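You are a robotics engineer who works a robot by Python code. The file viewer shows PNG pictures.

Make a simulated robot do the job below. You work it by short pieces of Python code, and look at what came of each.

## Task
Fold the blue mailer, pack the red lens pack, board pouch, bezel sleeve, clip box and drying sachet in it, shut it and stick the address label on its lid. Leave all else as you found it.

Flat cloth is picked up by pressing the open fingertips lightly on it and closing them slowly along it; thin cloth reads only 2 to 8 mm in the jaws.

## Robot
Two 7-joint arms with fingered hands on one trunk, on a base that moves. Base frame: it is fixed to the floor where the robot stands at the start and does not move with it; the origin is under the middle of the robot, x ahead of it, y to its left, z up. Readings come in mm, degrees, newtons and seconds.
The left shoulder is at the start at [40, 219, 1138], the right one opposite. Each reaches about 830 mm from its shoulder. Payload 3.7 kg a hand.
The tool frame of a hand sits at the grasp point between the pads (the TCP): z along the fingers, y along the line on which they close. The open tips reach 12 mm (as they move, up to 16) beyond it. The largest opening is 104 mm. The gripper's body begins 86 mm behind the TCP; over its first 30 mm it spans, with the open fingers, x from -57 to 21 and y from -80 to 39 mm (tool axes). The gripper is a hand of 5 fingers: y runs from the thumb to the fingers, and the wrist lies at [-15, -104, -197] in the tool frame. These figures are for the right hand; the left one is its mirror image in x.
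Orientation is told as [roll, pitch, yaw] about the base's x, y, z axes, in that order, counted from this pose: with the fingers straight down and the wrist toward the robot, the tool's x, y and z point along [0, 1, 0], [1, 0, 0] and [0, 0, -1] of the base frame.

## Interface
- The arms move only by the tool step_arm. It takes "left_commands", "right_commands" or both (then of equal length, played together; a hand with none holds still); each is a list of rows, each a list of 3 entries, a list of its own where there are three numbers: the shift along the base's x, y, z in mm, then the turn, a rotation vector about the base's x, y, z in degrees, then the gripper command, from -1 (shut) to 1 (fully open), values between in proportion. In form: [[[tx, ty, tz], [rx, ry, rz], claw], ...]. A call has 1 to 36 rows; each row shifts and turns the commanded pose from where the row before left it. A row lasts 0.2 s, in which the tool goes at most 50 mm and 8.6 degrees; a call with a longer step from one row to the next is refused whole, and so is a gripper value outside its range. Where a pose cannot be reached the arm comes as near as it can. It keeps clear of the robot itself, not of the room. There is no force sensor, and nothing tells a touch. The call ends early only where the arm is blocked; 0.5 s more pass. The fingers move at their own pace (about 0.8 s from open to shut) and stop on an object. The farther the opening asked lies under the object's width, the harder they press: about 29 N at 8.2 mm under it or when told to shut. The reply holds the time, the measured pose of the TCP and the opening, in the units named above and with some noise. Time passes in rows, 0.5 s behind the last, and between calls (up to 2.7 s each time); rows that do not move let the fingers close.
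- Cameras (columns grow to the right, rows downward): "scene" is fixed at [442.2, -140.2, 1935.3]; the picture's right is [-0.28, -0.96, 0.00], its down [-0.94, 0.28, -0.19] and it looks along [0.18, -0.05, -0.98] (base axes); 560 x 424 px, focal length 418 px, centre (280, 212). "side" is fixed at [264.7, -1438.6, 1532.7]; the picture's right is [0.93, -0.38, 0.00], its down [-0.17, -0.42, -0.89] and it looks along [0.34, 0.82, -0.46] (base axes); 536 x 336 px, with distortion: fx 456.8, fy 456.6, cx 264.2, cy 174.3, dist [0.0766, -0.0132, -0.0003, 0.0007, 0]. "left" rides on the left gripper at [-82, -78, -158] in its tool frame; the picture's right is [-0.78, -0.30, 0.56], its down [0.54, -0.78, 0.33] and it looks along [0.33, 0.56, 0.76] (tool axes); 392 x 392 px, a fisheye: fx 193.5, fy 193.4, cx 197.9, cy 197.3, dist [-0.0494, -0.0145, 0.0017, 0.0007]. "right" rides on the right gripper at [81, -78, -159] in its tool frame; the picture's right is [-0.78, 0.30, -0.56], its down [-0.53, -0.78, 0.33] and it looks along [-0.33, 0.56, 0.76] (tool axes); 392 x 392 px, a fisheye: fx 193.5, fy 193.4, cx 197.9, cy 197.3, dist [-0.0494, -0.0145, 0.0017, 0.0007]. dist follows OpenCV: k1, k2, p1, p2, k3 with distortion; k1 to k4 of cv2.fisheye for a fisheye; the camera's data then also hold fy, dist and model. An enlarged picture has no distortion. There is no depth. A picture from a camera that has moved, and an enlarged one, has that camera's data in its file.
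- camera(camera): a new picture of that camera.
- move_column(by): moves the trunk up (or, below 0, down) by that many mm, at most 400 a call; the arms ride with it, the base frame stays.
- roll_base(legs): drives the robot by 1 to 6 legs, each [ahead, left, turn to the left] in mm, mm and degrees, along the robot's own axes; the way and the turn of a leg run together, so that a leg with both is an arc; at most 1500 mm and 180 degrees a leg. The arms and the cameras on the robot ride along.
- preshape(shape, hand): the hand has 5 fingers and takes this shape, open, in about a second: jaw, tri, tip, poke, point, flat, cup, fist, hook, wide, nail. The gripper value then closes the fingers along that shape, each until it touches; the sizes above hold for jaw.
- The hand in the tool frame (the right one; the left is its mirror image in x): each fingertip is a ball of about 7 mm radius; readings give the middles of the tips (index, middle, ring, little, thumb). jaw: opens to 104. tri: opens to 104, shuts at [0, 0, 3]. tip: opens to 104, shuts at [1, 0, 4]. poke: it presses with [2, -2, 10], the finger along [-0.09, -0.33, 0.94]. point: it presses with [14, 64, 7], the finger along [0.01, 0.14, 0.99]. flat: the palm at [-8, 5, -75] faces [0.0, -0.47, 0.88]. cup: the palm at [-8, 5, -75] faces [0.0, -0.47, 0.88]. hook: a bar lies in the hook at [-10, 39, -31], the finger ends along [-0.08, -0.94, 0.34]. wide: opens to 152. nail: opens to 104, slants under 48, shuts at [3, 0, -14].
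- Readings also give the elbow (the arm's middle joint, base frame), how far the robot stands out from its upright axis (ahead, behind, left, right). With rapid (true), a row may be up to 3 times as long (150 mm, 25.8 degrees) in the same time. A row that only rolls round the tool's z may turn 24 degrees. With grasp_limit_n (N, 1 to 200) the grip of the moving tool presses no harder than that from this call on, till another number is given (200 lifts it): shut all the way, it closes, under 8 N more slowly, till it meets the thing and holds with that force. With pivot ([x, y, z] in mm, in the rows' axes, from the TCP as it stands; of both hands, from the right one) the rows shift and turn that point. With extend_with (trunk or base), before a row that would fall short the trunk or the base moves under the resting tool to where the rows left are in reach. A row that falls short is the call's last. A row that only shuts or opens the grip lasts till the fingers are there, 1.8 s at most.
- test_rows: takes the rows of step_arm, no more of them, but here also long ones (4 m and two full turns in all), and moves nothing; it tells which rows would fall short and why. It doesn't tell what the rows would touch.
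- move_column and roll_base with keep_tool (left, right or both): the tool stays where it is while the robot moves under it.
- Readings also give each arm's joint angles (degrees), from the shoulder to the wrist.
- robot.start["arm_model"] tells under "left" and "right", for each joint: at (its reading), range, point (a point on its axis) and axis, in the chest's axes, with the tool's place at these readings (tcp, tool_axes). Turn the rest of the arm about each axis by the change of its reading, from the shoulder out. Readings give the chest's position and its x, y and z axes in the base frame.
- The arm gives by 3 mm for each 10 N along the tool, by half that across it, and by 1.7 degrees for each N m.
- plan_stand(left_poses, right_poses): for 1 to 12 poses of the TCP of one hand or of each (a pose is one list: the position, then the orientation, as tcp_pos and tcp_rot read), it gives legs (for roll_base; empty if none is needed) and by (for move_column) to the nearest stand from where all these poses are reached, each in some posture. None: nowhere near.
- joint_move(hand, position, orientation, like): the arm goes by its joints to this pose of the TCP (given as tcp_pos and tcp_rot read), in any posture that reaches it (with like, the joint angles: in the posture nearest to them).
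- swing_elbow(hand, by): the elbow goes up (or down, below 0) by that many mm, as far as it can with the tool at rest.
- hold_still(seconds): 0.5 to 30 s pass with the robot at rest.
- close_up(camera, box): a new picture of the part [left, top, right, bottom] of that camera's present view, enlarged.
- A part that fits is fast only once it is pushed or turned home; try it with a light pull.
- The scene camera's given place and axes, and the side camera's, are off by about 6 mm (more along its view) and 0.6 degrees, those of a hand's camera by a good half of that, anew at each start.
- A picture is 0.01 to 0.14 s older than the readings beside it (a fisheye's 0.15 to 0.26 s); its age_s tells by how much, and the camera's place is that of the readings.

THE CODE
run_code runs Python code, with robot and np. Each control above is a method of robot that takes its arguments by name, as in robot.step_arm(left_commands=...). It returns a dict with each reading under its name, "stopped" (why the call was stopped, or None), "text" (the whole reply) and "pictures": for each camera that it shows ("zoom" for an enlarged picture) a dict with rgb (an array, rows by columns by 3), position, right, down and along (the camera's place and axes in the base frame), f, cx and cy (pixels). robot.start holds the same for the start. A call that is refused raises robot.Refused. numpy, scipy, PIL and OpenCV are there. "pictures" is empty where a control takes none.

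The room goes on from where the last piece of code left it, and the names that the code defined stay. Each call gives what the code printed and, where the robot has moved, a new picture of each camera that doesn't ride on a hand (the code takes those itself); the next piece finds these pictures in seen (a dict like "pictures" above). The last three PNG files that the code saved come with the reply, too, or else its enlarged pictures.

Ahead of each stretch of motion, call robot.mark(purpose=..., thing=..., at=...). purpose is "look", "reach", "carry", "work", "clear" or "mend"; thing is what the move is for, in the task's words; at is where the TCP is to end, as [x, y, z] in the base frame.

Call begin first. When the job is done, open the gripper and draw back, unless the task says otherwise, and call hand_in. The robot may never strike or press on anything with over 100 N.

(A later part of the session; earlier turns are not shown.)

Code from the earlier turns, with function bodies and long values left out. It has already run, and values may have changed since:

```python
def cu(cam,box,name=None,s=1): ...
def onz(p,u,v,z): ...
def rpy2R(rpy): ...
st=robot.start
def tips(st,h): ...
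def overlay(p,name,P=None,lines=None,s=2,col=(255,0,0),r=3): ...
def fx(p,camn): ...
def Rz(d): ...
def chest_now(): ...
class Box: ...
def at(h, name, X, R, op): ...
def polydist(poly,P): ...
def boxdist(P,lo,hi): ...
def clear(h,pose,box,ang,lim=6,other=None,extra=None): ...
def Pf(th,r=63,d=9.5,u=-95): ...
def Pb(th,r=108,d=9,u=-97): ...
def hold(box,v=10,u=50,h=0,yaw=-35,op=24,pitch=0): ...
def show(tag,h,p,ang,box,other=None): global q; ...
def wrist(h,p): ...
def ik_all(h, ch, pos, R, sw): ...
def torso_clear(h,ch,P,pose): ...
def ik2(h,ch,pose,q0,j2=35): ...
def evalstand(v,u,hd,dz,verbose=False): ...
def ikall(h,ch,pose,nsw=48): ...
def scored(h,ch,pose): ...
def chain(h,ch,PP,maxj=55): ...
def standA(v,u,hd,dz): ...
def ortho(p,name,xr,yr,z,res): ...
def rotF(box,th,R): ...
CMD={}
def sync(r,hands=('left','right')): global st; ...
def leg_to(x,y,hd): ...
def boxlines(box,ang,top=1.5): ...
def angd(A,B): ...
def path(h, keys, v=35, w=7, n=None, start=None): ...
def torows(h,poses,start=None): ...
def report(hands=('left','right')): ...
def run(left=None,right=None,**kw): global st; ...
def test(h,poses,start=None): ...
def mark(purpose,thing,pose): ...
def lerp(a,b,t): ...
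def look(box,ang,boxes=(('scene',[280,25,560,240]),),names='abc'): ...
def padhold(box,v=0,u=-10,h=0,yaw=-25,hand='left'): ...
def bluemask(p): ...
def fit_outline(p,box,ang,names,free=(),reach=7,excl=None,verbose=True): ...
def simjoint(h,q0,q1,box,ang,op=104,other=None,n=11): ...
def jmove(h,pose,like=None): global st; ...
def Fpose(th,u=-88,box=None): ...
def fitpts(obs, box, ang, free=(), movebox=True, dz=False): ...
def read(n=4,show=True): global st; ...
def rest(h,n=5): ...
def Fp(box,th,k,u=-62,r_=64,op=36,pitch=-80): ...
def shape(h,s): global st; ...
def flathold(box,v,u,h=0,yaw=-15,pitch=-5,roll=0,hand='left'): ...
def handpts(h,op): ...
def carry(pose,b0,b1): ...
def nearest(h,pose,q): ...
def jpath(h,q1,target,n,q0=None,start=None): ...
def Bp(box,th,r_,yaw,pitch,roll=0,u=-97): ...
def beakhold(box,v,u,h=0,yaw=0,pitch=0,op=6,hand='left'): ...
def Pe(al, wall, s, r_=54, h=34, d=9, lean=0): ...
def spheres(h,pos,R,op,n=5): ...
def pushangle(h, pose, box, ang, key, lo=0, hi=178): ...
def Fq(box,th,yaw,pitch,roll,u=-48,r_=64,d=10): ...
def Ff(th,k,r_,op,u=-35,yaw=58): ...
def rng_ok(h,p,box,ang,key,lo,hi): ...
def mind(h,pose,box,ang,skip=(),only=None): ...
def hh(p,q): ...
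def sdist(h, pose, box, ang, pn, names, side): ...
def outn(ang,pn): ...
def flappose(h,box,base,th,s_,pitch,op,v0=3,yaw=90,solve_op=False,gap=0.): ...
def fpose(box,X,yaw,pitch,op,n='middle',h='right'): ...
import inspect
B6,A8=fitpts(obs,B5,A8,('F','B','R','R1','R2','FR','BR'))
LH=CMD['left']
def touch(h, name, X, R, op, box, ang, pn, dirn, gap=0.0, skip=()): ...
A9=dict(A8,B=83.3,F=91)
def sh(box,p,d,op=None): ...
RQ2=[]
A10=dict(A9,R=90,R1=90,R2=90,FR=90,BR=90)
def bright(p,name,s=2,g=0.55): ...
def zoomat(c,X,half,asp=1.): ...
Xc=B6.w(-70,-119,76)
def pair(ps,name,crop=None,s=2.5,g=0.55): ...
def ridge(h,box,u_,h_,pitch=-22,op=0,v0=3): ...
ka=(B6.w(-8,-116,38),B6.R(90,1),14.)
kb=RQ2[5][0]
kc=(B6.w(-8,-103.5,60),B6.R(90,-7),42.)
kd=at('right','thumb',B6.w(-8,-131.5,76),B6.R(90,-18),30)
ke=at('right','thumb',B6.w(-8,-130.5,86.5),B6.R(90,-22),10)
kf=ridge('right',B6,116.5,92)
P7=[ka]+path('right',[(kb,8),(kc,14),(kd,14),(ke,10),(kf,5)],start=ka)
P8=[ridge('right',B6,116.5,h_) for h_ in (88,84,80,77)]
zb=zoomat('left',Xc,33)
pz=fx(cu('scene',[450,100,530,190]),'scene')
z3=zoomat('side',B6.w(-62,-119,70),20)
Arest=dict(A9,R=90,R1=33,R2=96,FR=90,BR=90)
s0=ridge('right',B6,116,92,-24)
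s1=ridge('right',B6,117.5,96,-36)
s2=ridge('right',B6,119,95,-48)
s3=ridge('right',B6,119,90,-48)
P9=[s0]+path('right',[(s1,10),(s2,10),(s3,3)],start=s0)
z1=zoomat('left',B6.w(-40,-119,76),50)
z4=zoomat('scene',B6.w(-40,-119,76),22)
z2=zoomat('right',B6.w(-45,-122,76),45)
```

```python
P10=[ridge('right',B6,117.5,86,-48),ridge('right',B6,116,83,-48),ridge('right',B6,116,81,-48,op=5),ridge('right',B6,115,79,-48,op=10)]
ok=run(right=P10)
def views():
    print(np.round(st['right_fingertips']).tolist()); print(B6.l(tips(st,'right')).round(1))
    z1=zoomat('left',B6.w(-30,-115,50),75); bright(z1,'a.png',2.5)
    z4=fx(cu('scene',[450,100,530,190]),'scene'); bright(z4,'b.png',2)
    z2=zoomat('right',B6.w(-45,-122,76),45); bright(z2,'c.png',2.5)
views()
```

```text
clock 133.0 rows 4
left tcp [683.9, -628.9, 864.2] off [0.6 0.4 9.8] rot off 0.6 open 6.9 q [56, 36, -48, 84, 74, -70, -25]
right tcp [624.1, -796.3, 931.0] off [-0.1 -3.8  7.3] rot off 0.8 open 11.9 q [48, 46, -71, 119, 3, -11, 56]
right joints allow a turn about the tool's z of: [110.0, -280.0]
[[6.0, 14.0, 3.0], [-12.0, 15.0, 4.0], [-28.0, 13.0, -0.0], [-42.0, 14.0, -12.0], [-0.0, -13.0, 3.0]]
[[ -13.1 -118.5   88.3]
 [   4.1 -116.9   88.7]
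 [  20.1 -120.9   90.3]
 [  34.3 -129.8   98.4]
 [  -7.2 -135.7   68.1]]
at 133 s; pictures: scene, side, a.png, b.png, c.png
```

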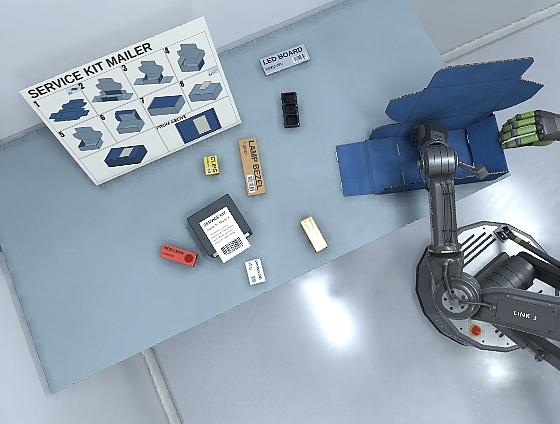

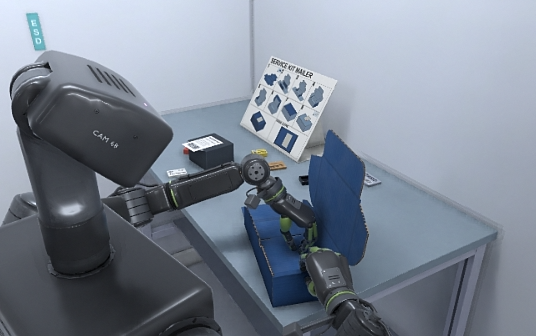

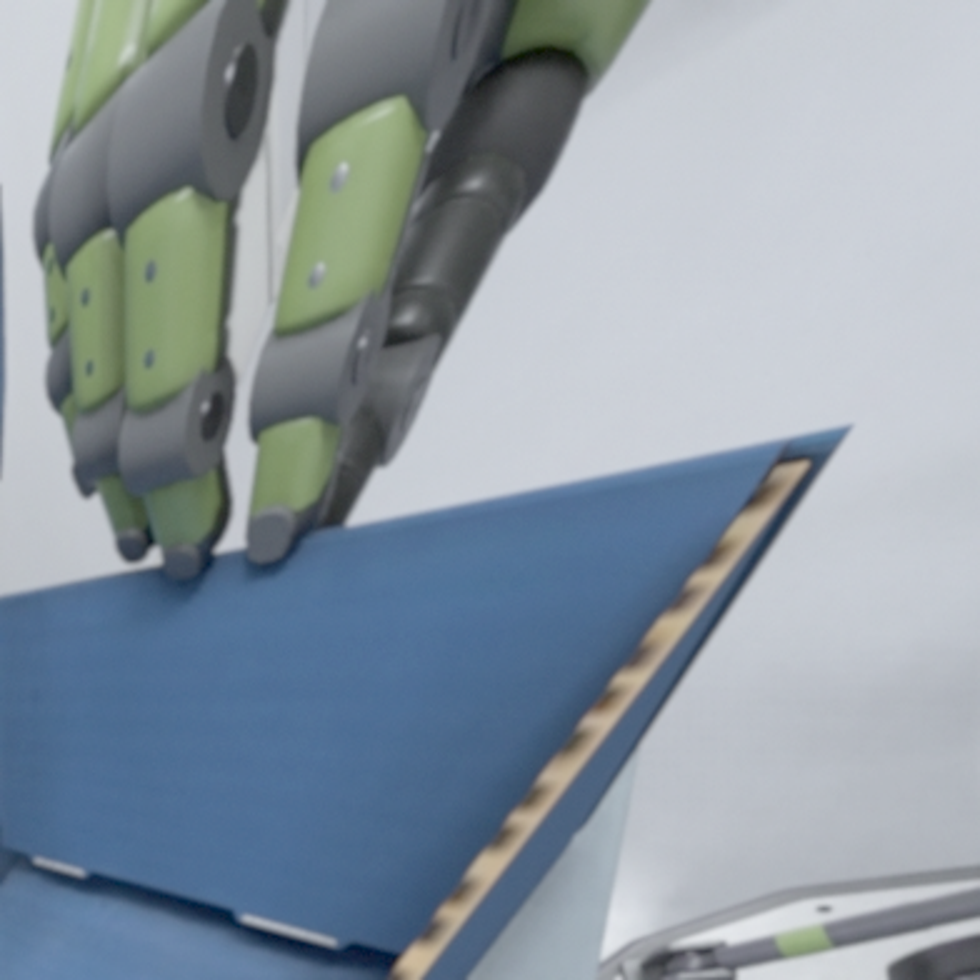

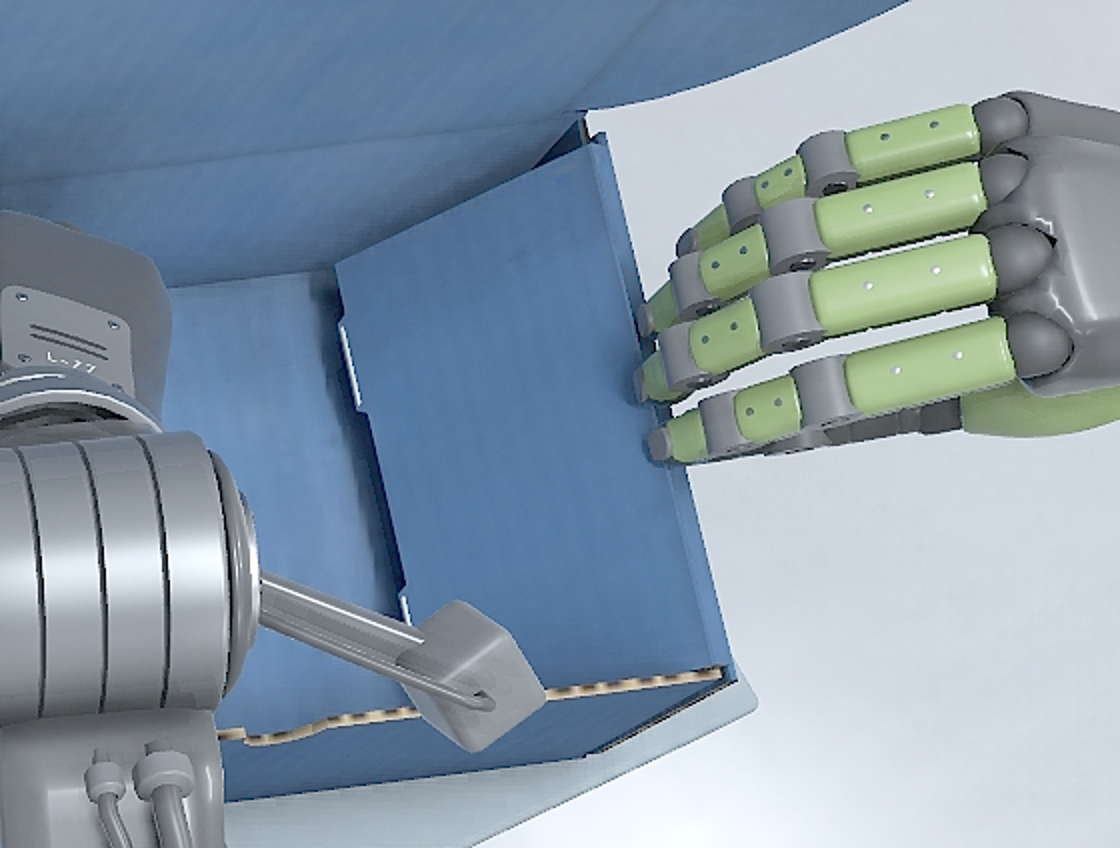

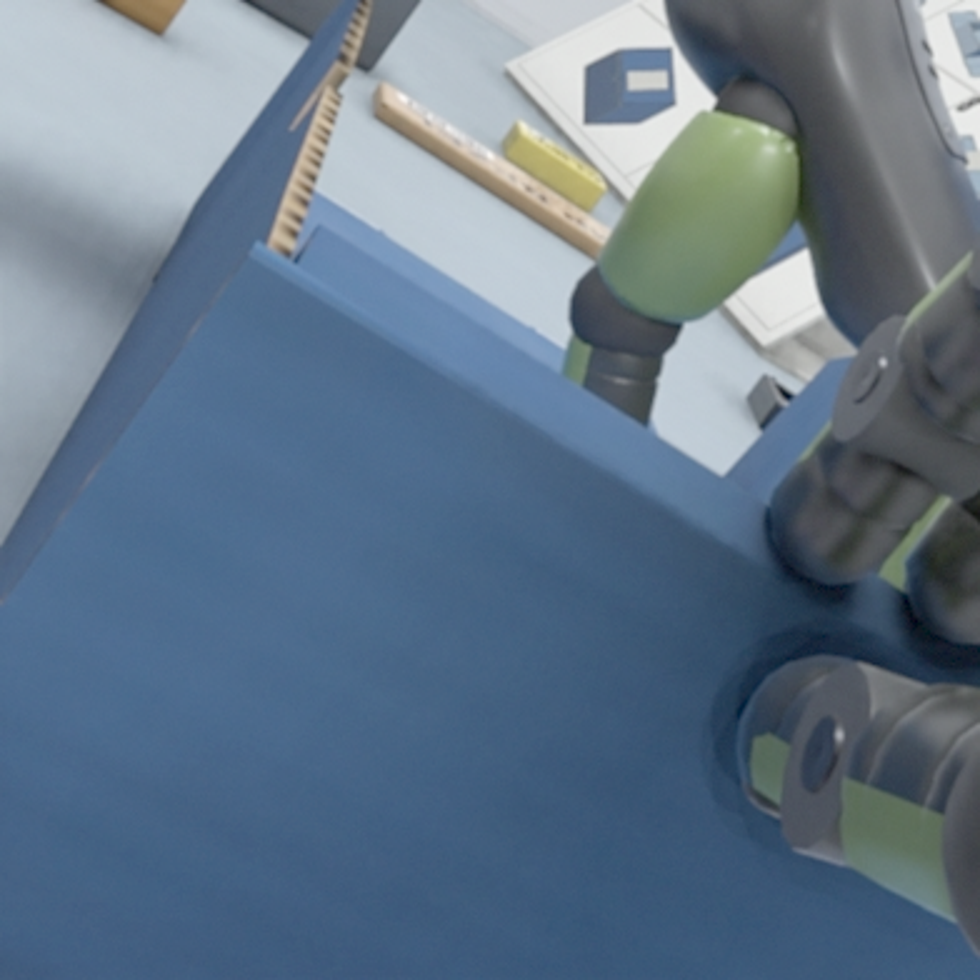

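```python
ok=run(right=[ridge('right',B6,114,76.5,-48,op=10),ridge('right',B6,113,74.5,-48,op=10)])
def force(h):
    d=np.array(st[h+'_tcp_pos'])-CMD[h][0]; R=CMD[h][1]; t=R.T@d; return R@(t*np.array([1/.15,1/.15,1/.3]))
print('F',(force('right')@Rz(B6.yaw)).round())
views()
```

```text
clock 133.9 rows 2
left tcp [683.9, -628.9, 864.2] off [0.6 0.4 9.8] rot off 0.6 open 6.9 q [55, 36, -48, 84, 74, -70, -25]
right tcp [623.8, -792.7, 929.7] off [-0.7 -2.1 10.5] rot off 1.4 open 9.6 q [47, 46, -71, 119, 2, -11, 56]
right joints allow a turn about the tool's z of: [110.0, -280.0]
F [-2.  7. 51.]
[[6.0, 15.0, 5.0], [-11.0, 13.0, 4.0], [-27.0, 12.0, 0.0], [-42.0, 15.0, -12.0], [-0.0, -13.0, 3.0]]
[[ -14.3 -112.4   87.2]
 [   2.7 -114.4   86.3]
 [  18.6 -118.1   88.2]
 [  33.  -125.7   99.1]
 [  -8.  -132.1   66.8]]
at 134 s; pictures: scene, side, a.png, b.png, c.png
```

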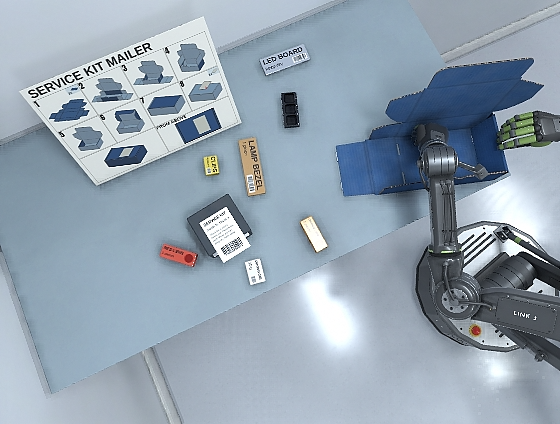

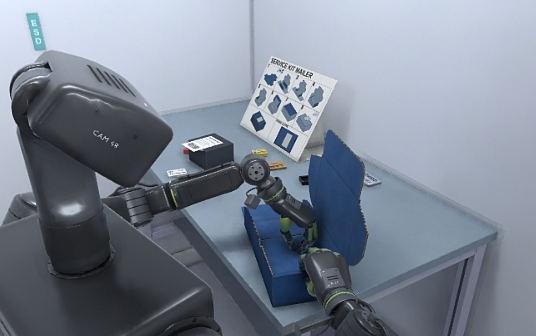

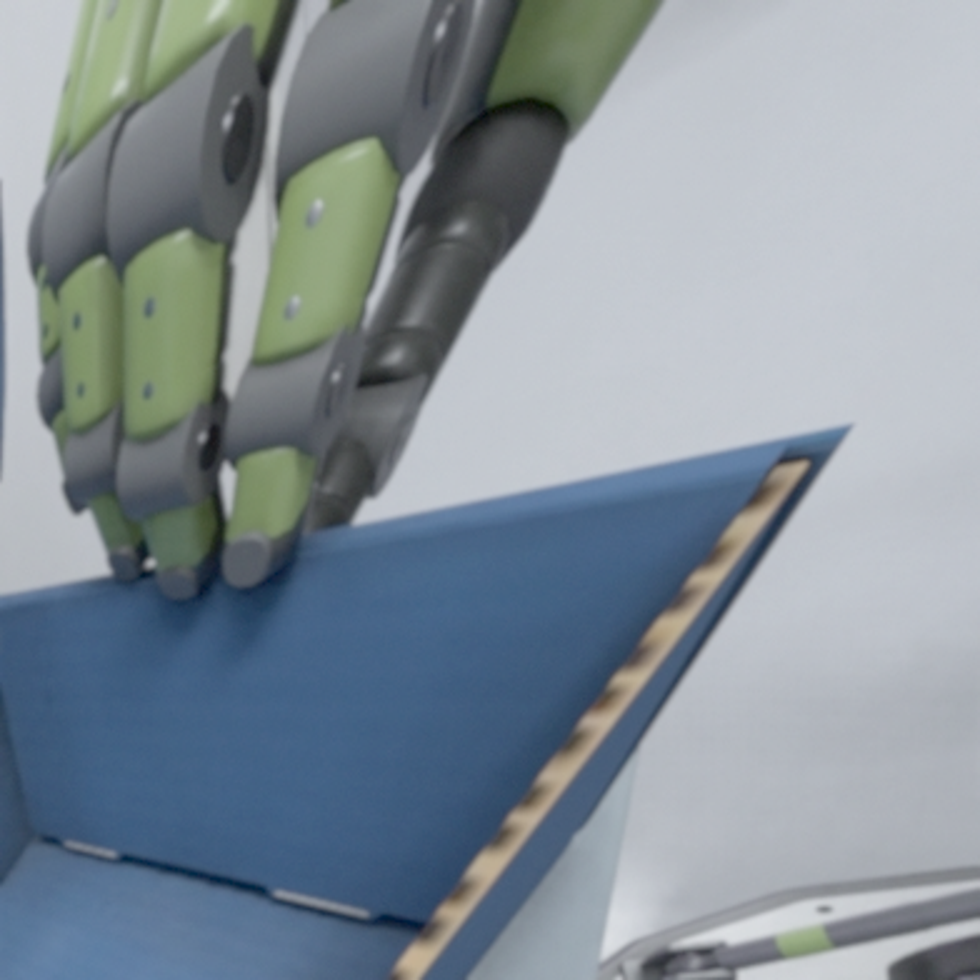

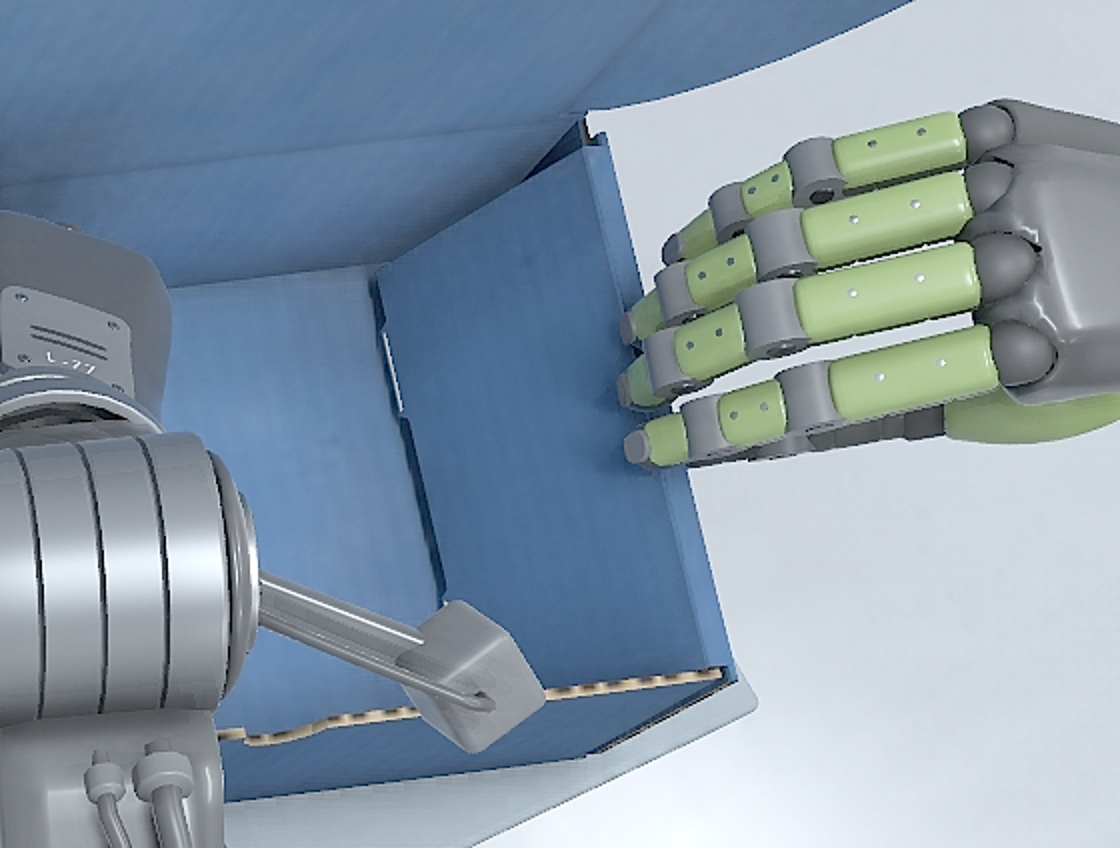

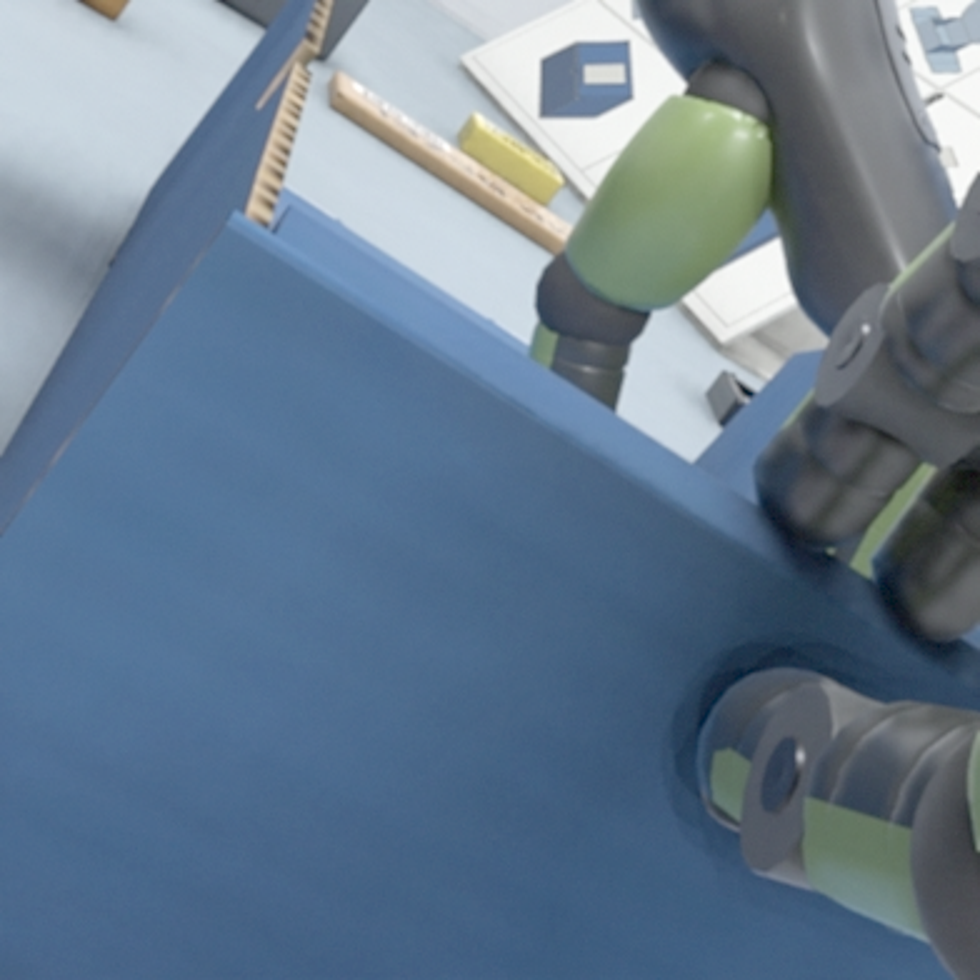

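```python
Rnow=(np.array(st['right_tcp_pos']),rpy2R(st['right_tcp_rot']),10.)
Afin=dict(A9,R=90,R1=85,R2=95,FR=90,BR=90)
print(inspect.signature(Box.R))
for yaw,pit,roll in [(-24,0,0),(-24,0,15),(-24,0,-15),(-15,-5,-18),(-24,-10,-15),(-24,-10,-22),(-40,-20,-10),(-35,-15,-18)]:
    R=B6.R(yaw,pit,roll)
    p=touch('left','index',(8,-104,19),R,6,B6,Afin,('R2',),(0,-1,0))
    N,P,r_=spheres('left',*p); Pl=B6.l(P); lead=(Pl[:,1]-r_); m=(Pl[:,2]-r_)<80; i=np.where(m,lead,0).argmin()
    Q,EL,sc=scored('left',chest_now(),p)
    print(yaw,pit,roll,B6.l(p[0]).round(),'lead',N[i],Pl[i].round(),'low',(Pl[:,2]-r_).min().round(),clear('left',p,B6,Afin,lim=5),'hh',round(hh(Rnow,p)),'ik',sc.max().round() if len(sc) else None)
```

```text
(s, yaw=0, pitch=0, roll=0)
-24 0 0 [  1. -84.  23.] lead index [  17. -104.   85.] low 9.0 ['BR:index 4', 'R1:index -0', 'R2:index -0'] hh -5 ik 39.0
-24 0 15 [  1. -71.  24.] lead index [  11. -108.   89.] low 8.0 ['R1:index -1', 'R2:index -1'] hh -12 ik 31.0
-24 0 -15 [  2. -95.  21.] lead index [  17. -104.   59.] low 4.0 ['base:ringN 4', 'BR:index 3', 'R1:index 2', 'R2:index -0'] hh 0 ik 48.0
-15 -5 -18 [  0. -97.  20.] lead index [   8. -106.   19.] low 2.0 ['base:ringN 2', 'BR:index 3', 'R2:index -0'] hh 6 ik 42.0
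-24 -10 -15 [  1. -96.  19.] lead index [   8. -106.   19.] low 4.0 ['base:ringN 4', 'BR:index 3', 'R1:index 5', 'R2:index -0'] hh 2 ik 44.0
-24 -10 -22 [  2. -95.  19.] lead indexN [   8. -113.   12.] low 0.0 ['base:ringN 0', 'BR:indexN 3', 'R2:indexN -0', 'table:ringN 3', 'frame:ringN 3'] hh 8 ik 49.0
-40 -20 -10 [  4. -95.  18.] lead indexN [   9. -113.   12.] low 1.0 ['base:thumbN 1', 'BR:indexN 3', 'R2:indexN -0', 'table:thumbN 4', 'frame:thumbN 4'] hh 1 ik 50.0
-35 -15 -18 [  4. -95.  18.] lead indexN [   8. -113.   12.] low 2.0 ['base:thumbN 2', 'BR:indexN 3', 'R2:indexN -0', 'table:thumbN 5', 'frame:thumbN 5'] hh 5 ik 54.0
at 134 s; pictures: none, as the robot has not moved
```

```python
res=[]
for yaw in (-10,-20,-30,-40):
 for pit in (0,-10,-20):
  for roll in (-22,-28,-34):
   for v_ in (-10,5,20):
    R=B6.R(yaw,pit,roll)
    N,P,r_=spheres('left',np.zeros(3),R,6,n=3); Pl=P@Rz(B6.yaw); 
    h0=4-(Pl[:,2]-r_).min(); m=(Pl[:,2]+h0)<80; i=np.where(m,Pl[:,1]-r_,99).argmin(); u0=-113.5-(Pl[i,1]-r_[i])
    p=(B6.w(v_,u0,h0),R,6); d=hh(Rnow,p); c=mind('left',p,B6,Afin,only=('F','B','lid','FL','BL','WL'))[0]
    res.append((min(d,c),yaw,pit,roll,v_,round(u0,1),round(h0,1),N[i],round(Pl[i,2]+h0),round(d),round(c)))
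res.sort(reverse=True)
for r in res[:14]: print(r[1:])
```

```text
(-10, 0, -34, 5, np.float64(-96.0), np.float64(29.4), np.str_('indexN'), 24, 17, 26)
(-10, -10, -34, 5, np.float64(-95.8), np.float64(27.0), np.str_('indexN'), 23, 17, 17)
(-20, -10, -34, 5, np.float64(-94.4), np.float64(27.0), np.str_('indexN'), 23, 17, 23)
(-10, -10, -28, 20, np.float64(-96.4), np.float64(24.8), np.str_('indexN'), 20, 17, 17)
(-20, 0, -34, 5, np.float64(-94.7), np.float64(29.4), np.str_('indexN'), 24, 16, 19)
(-10, -10, -34, 20, np.float64(-95.8), np.float64(27.0), np.str_('indexN'), 23, 20, 16)
(-30, -10, -34, 5, np.float64(-93.5), np.float64(27.0), np.str_('indexN'), 23, 16, 15)
(-40, -20, -34, -10, np.float64(-92.9), np.float64(23.9), np.str_('indexN'), 22, 15, 15)
(-40, -20, -28, 5, np.float64(-93.1), np.float64(21.8), np.str_('indexN'), 19, 14, 17)
(-10, -10, -28, 5, np.float64(-96.4), np.float64(24.8), np.str_('indexN'), 20, 14, 24)
(-10, 0, -28, 5, np.float64(-96.6), np.float64(27.2), np.str_('indexN'), 20, 13, 26)
(-10, 0, -34, -10, np.float64(-96.0), np.float64(29.4), np.str_('indexN'), 24, 13, 29)
(-20, -10, -28, 5, np.float64(-94.9), np.float64(24.8), np.str_('indexN'), 20, 13, 26)
(-20, -10, -34, -10, np.float64(-94.4), np.float64(27.0), np.str_('indexN'), 23, 13, 18)
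at 134 s; pictures: none, as the robot has not moved
```

```python
Rp=B6.R(-20,-10,-28)
l0=(LH[0]+[0,0,14],LH[1],6.)
l1=(B6.w(12,-5,27),B6.R(-22,-5,-14),6.)
l2=(B6.w(5,-70,26),Rp,6.)
l3=(B6.w(5,-94,26),Rp,6.)
P11=[l0]+path('left',[l1,l2,(l3,7)],start=l0,v=32)
Anow=dict(A9,R=90,R1=72,R2=91,FR=90,BR=90)
for p in P11: print(B6.l(p[0]).round(),clear('left',p,B6,Anow,lim=4),round(hh(Rnow,p)))
test('left',P11)
mark('work','right roll flap of the mailer',l3)
ok=run(left=P11)
print('F',(force('right')@Rz(B6.yaw)).round(),(force('left')@Rz(B6.yaw)).round())
print(B6.l(tips(st,'right')).round(1))
z1=zoomat('left',B6.w(-35,-115,35),55); bright(z1,'a.png',2.5)
z4=fx(cu('scene',[450,100,530,190]),'scene'); bright(z4,'b.png',2)
z2=zoomat('right',B6.w(-45,-122,76),45); bright(z2,'c.png',2.5)
```

```text
[22. 45. 18.] ['base:middleN 3'] 123
[17. 25. 23.] [] 111
[13.  1. 27.] [] 92
[  9. -29.  27.] [] 67
[  6. -62.  26.] [] 41
[  5. -76.  26.] ['R2:indexN 1'] 28
[  5. -85.  26.] ['R2:index -5'] 20
[  5. -92.  26.] ['R2:index -9'] 15
[  5. -94.  26.] ['R2:index -8'] 14
every row is in reach
left fingertips at the last pose, as now bent (base frame): [[646.0, -773.0, 879.0], [655.0, -763.0, 871.0], [665.0, -749.0, 867.0], [676.0, -734.0, 871.0], [635.0, -760.0, 874.0]]
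clock 136.3 rows 9
left tcp [641.3, -761.6, 876.5] off [-1.2  1.7 -0.4] rot off 0.5 open 6.8 q [44, 33, -42, 94, 87, -66, -8]
right tcp [624.8, -790.1, 925.0] off [0.3 0.5 5.8] rot off 0.5 open 12.2 q [48, 46, -72, 118, 3, -11, 56]
left joints allow a turn about the tool's z of: [100.0, -200.0]
F [ 1. 12. 31.] [-10.   9.  -4.]
[[ -13.6 -110.9   80.6]
 [   3.2 -111.5   81.4]
 [  20.2 -113.6   84.8]
 [  34.  -125.5   89. ]
 [  -7.8 -130.8   62.8]]
at 136 s; pictures: scene, side, a.png, b.png, c.png
```

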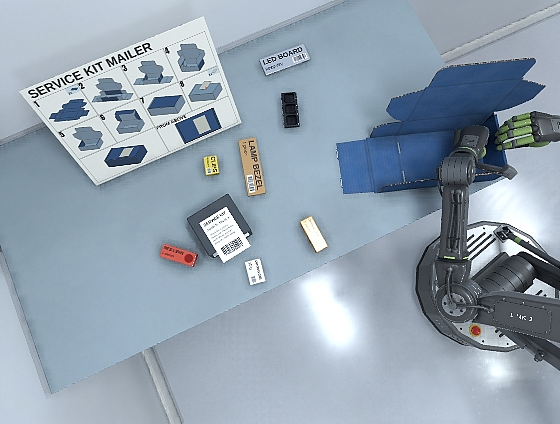

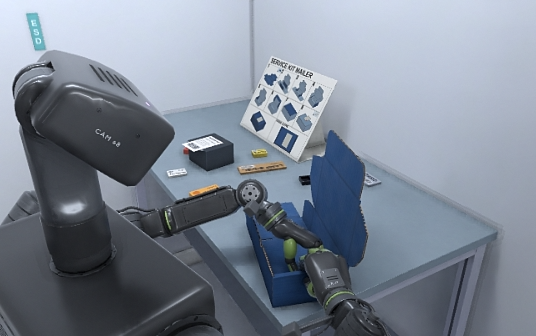

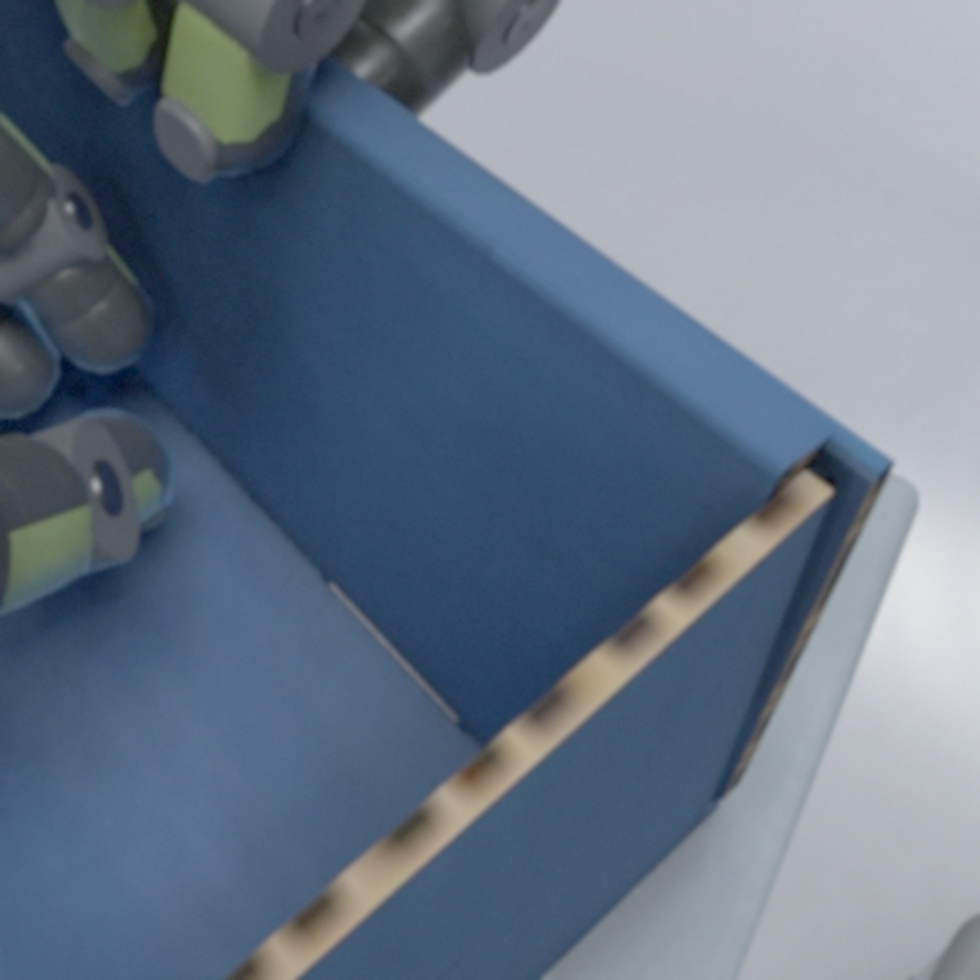

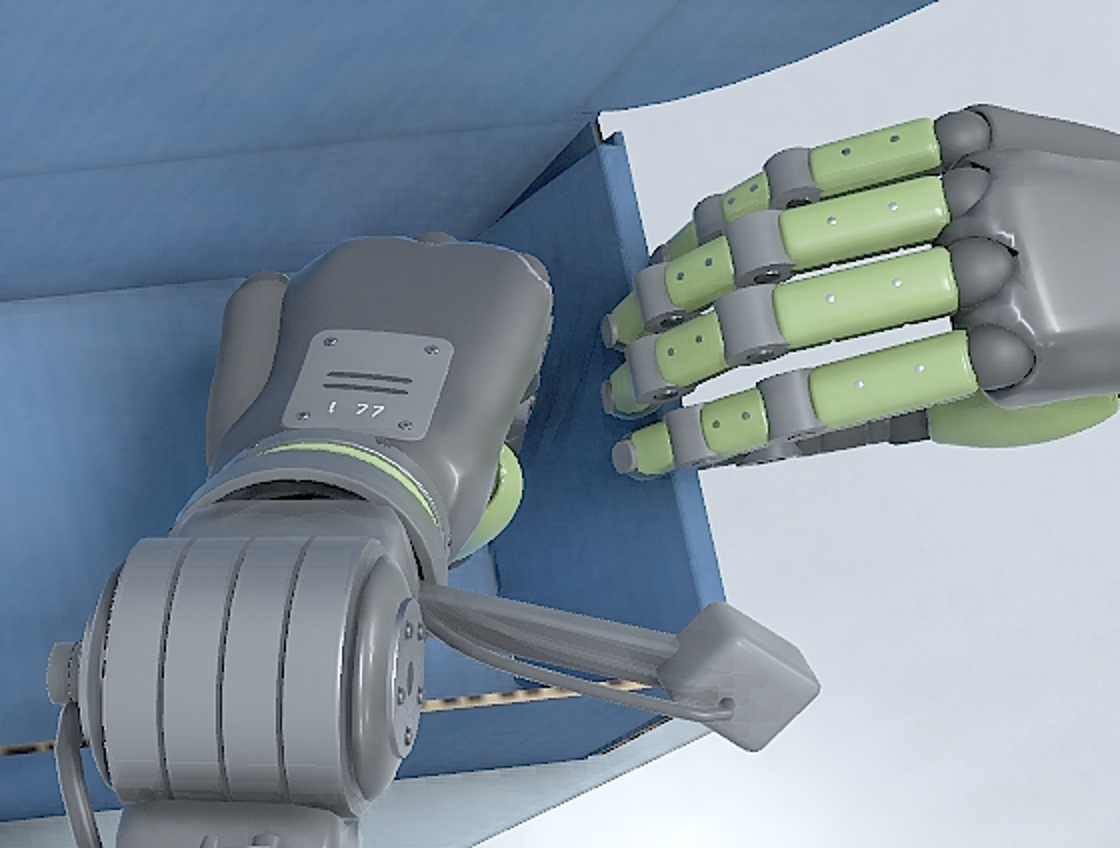

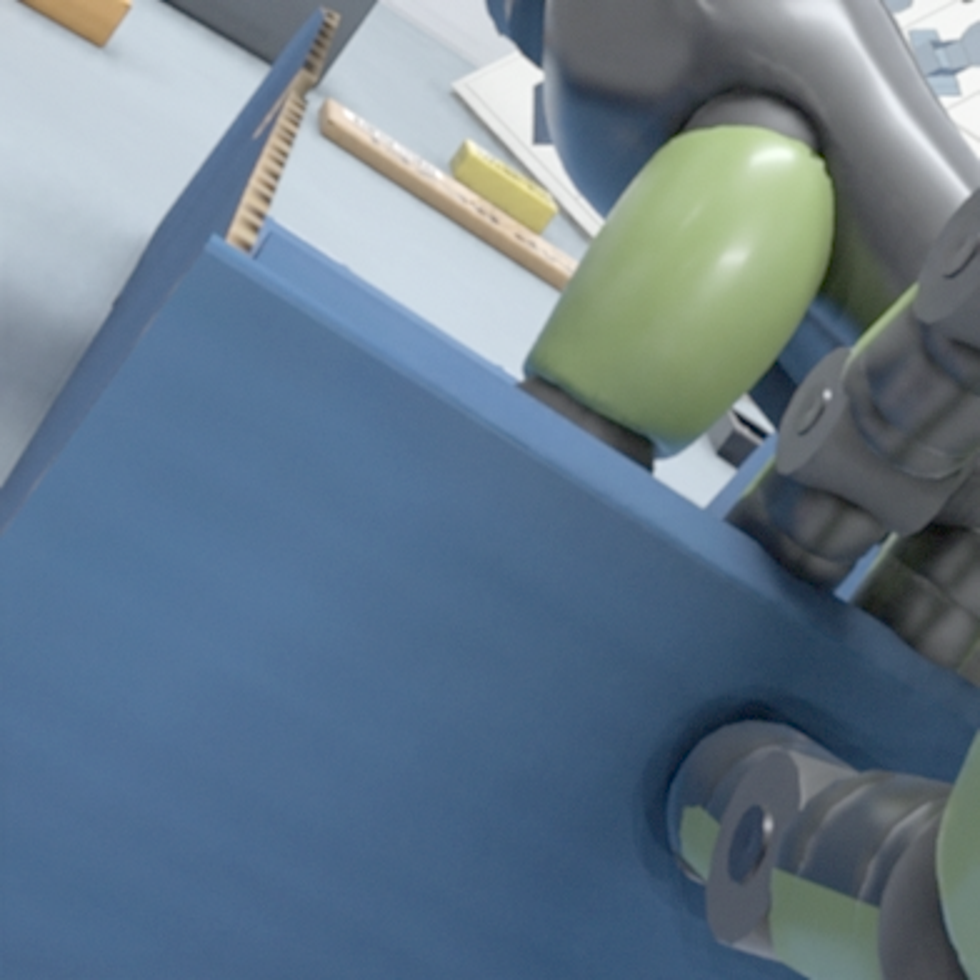

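```python
z1=zoomat('left',B6.w(-41,-115,0),22); bright(z1,'a.png',2.5)
zz=zoomat('left',B6.w(-41,-115,0),22)
pb=look(B6,Afin,(('scene',[330,50,560,220]),),names='b')
```

```text
at 136 s; pictures: a.png, b.png
```

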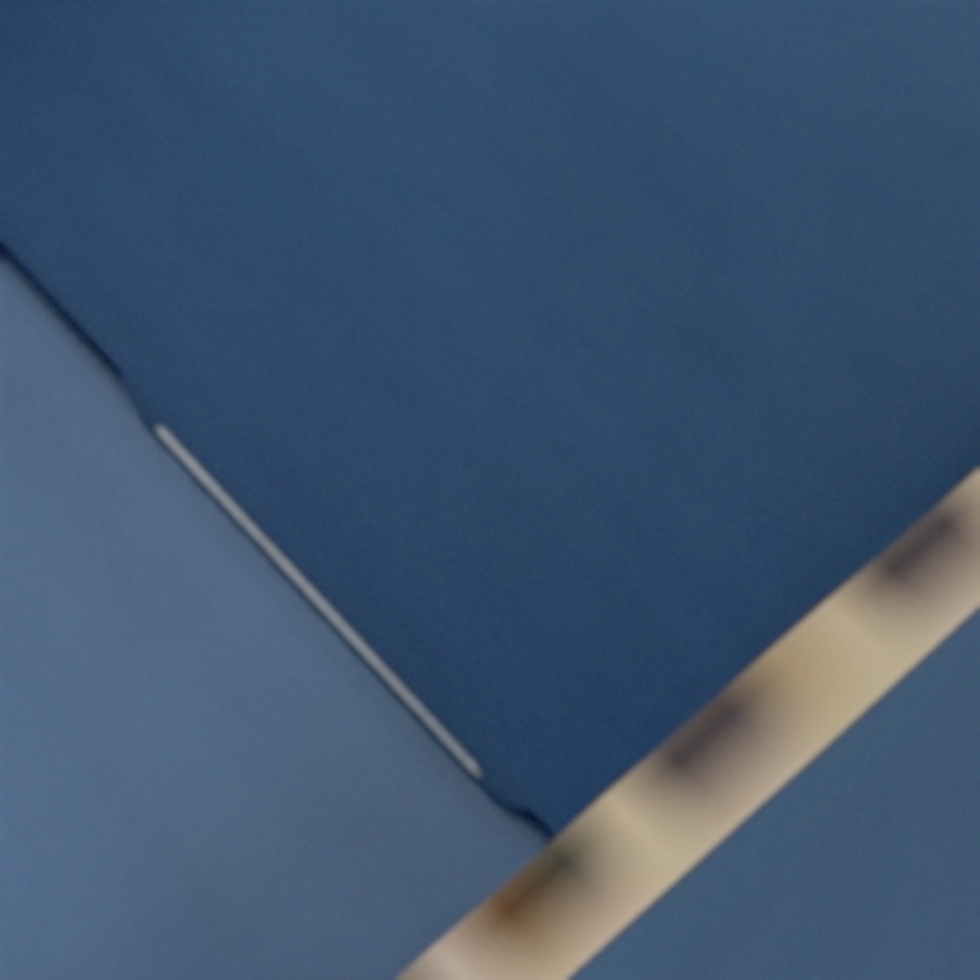

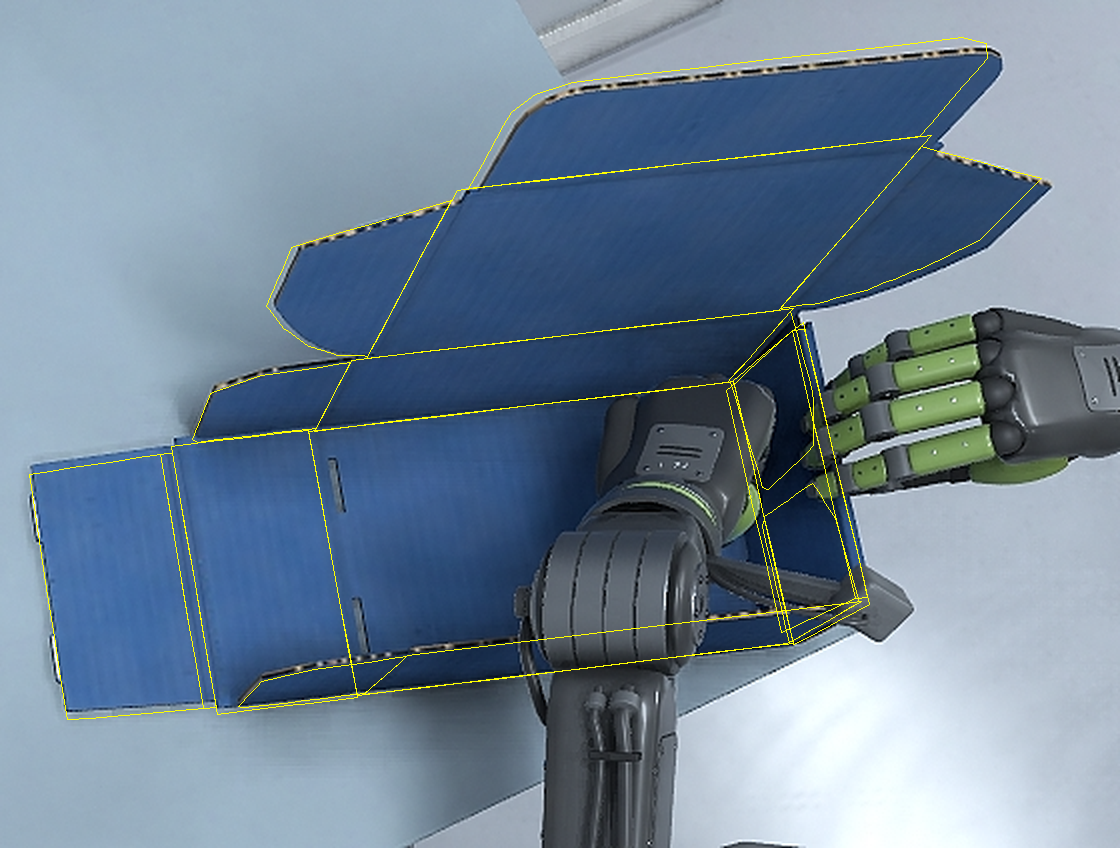

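```python
B7,A11=fit_outline(pb[0],B6,dict(Afin,lid=0),['L','L2','WL','tuck','WR'],('B',),10)
print(B7.O,B7.yaw)
overlay(pb[0],'b.png',lines=boxlines(B7,A11,0),s=2)
for uv in [(158,428),(478,773)]:
    X=onz(zz,uv[0]/2.5,uv[1]/2.5,850.9+1.2); print('stripe',B7.l(X).round(1))
zw=zoomat('left',B6.w(-45,-115,35),50); overlay(zw,'a.png',lines=boxlines(B7,dict(A11,R1=90,R2=90),0),s=2.5)
z4=fx(cu('scene',[470,130,520,180]),'scene'); bright(z4,'c.png',2)
```

```text
fit [654.45, -670.93, -10.7, 84.88] n 133 med 0.47
[ 654.5 -670.9  850.9] -10.69621743068112
stripe [ -29.  -102.8    1.2]
stripe [ -52.6 -102.8    1.2]
at 136 s; pictures: b.png, a.png, c.png
```

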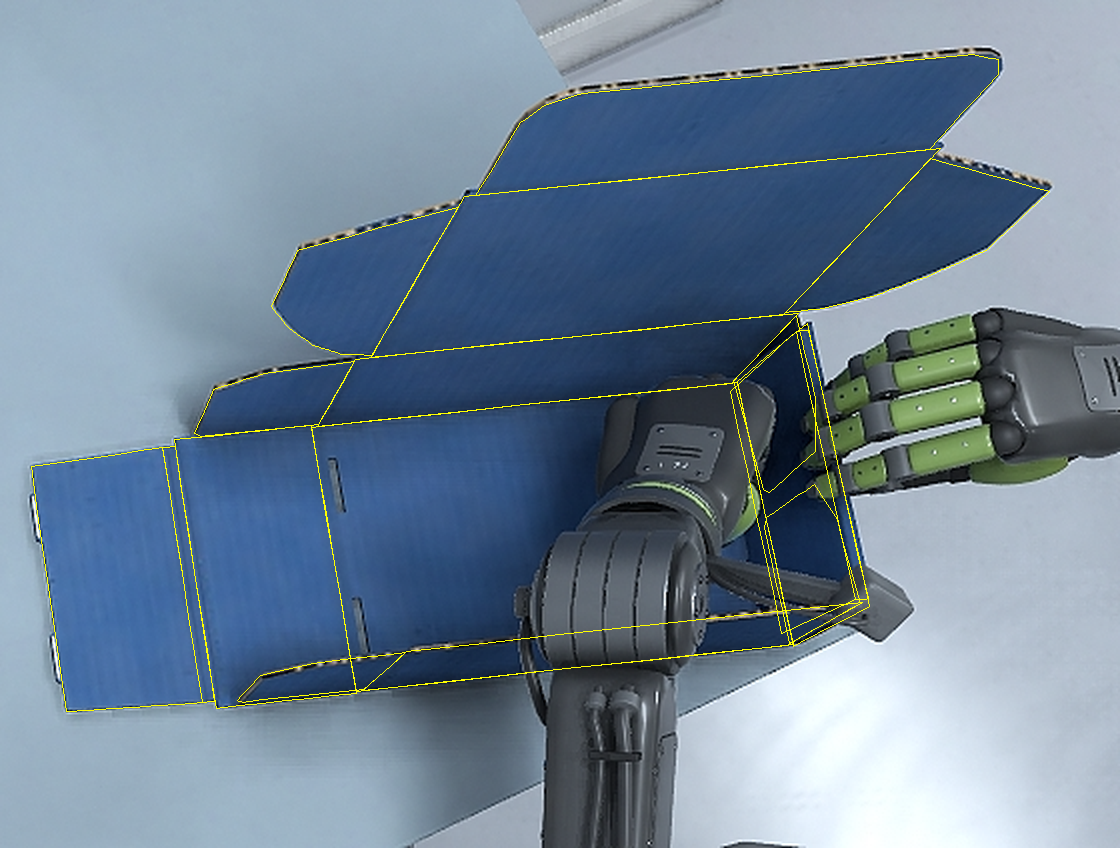

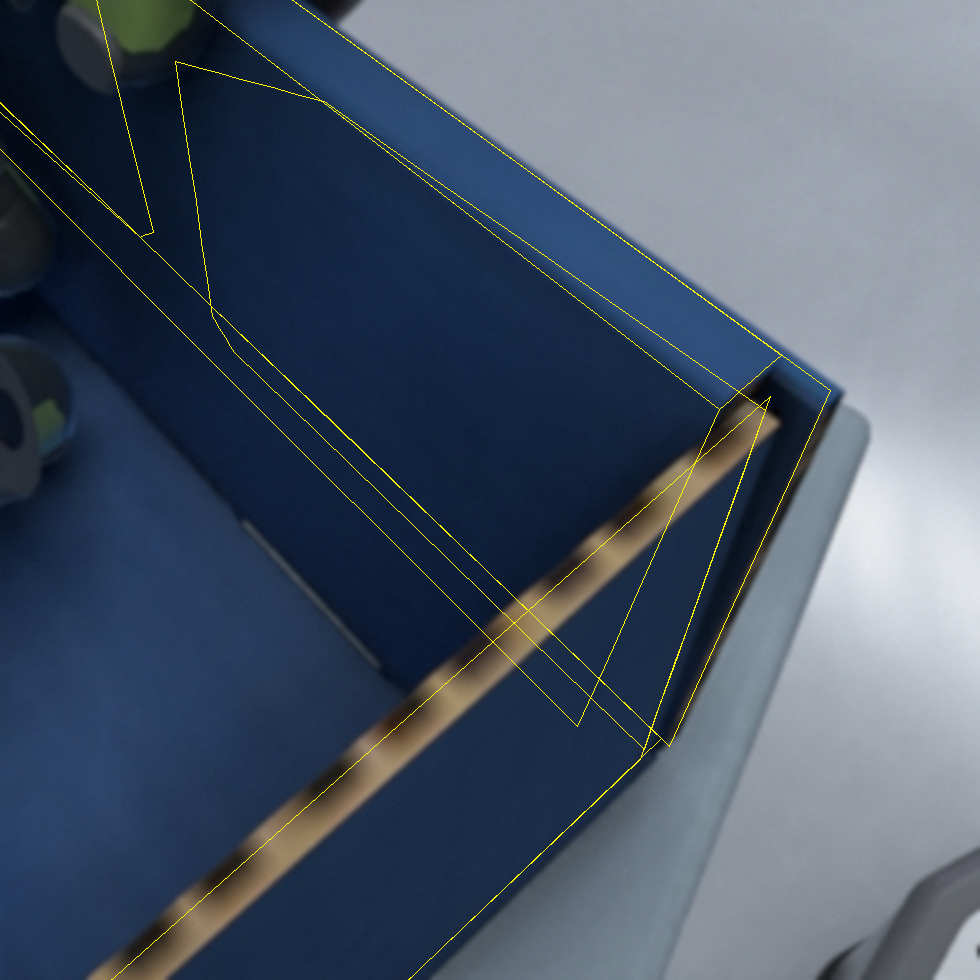

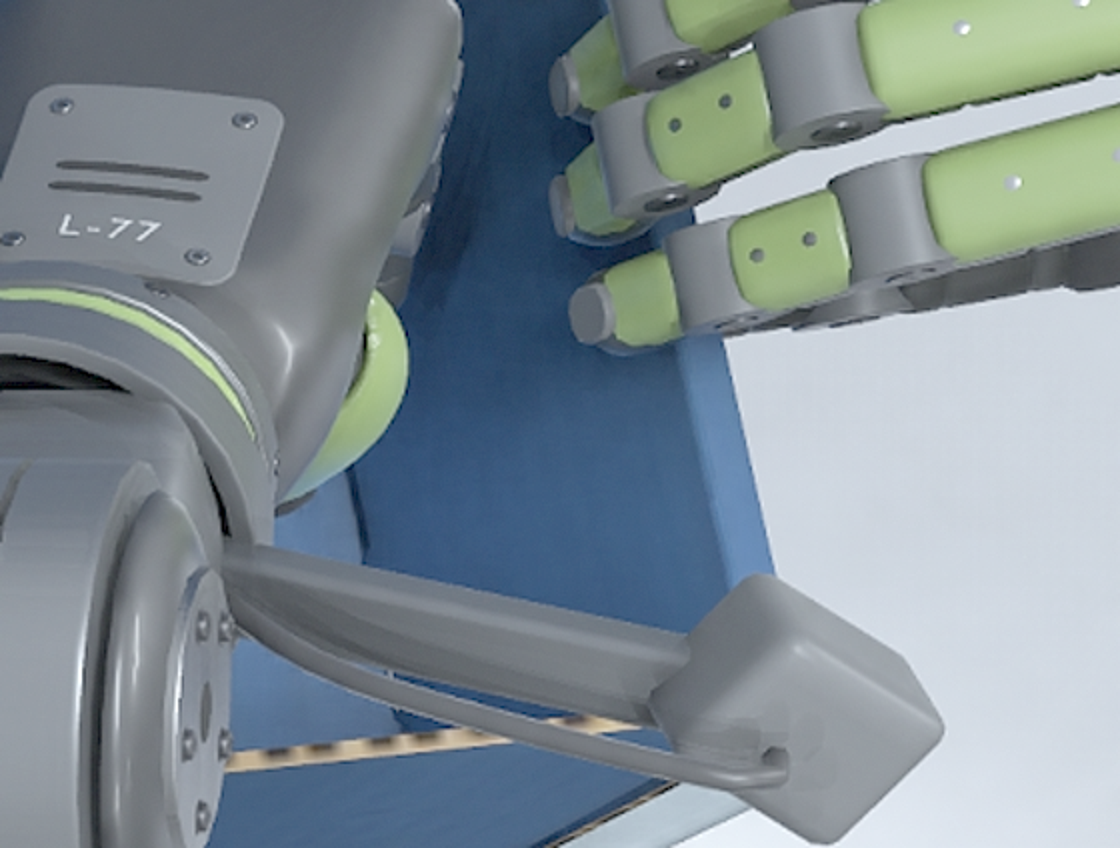

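```python
ok=run(left=[(B6.w(5,u_,25),Rp,6.) for u_ in (-98,-102,-104.5)])
print('F',(force('right')@Rz(B6.yaw)).round(),(force('left')@Rz(B6.yaw)).round())
print(B7.l(tips(st,'right')).round(1)); print(B7.l(tips(st,'left')).round(1))
zz=zoomat('left',B7.w(-41,-115,0),22); bright(zz,'a.png',2.5)
zw=zoomat('left',B7.w(-45,-115,35),50); overlay(zw,'b.png',lines=boxlines(B7,dict(A11,R1=90,R2=90),0),s=2.5)
```

```text
clock 137.5 rows 3
left tcp [640.2, -769.5, 877.9] off [-0.5  4.1  2. ] rot off 0.6 open 6.0 q [44, 32, -42, 95, 86, -65, -6]
right tcp [625.0, -791.5, 923.3] off [ 0.5 -0.9  4.1] rot off 0.2 open 11.9 q [48, 46, -72, 119, 3, -11, 56]
left joints allow a turn about the tool's z of: [110.0, -190.0]
F [ 4.  3. 20.] [-8. 20.  3.]
[[ -13.2 -111.3   79.8]
 [   4.4 -111.4   80.6]
 [  20.8 -113.5   83.5]
 [  35.1 -126.5   87.6]
 [  -6.6 -129.9   61.5]]
[[   9.6 -108.5   27.1]
 [  17.4  -95.    20. ]
 [  23.3  -80.    15.8]
 [  31.4  -62.6   19.9]
 [  -6.4  -97.1   22.4]]
at 138 s; pictures: scene, side, a.png, b.png
```

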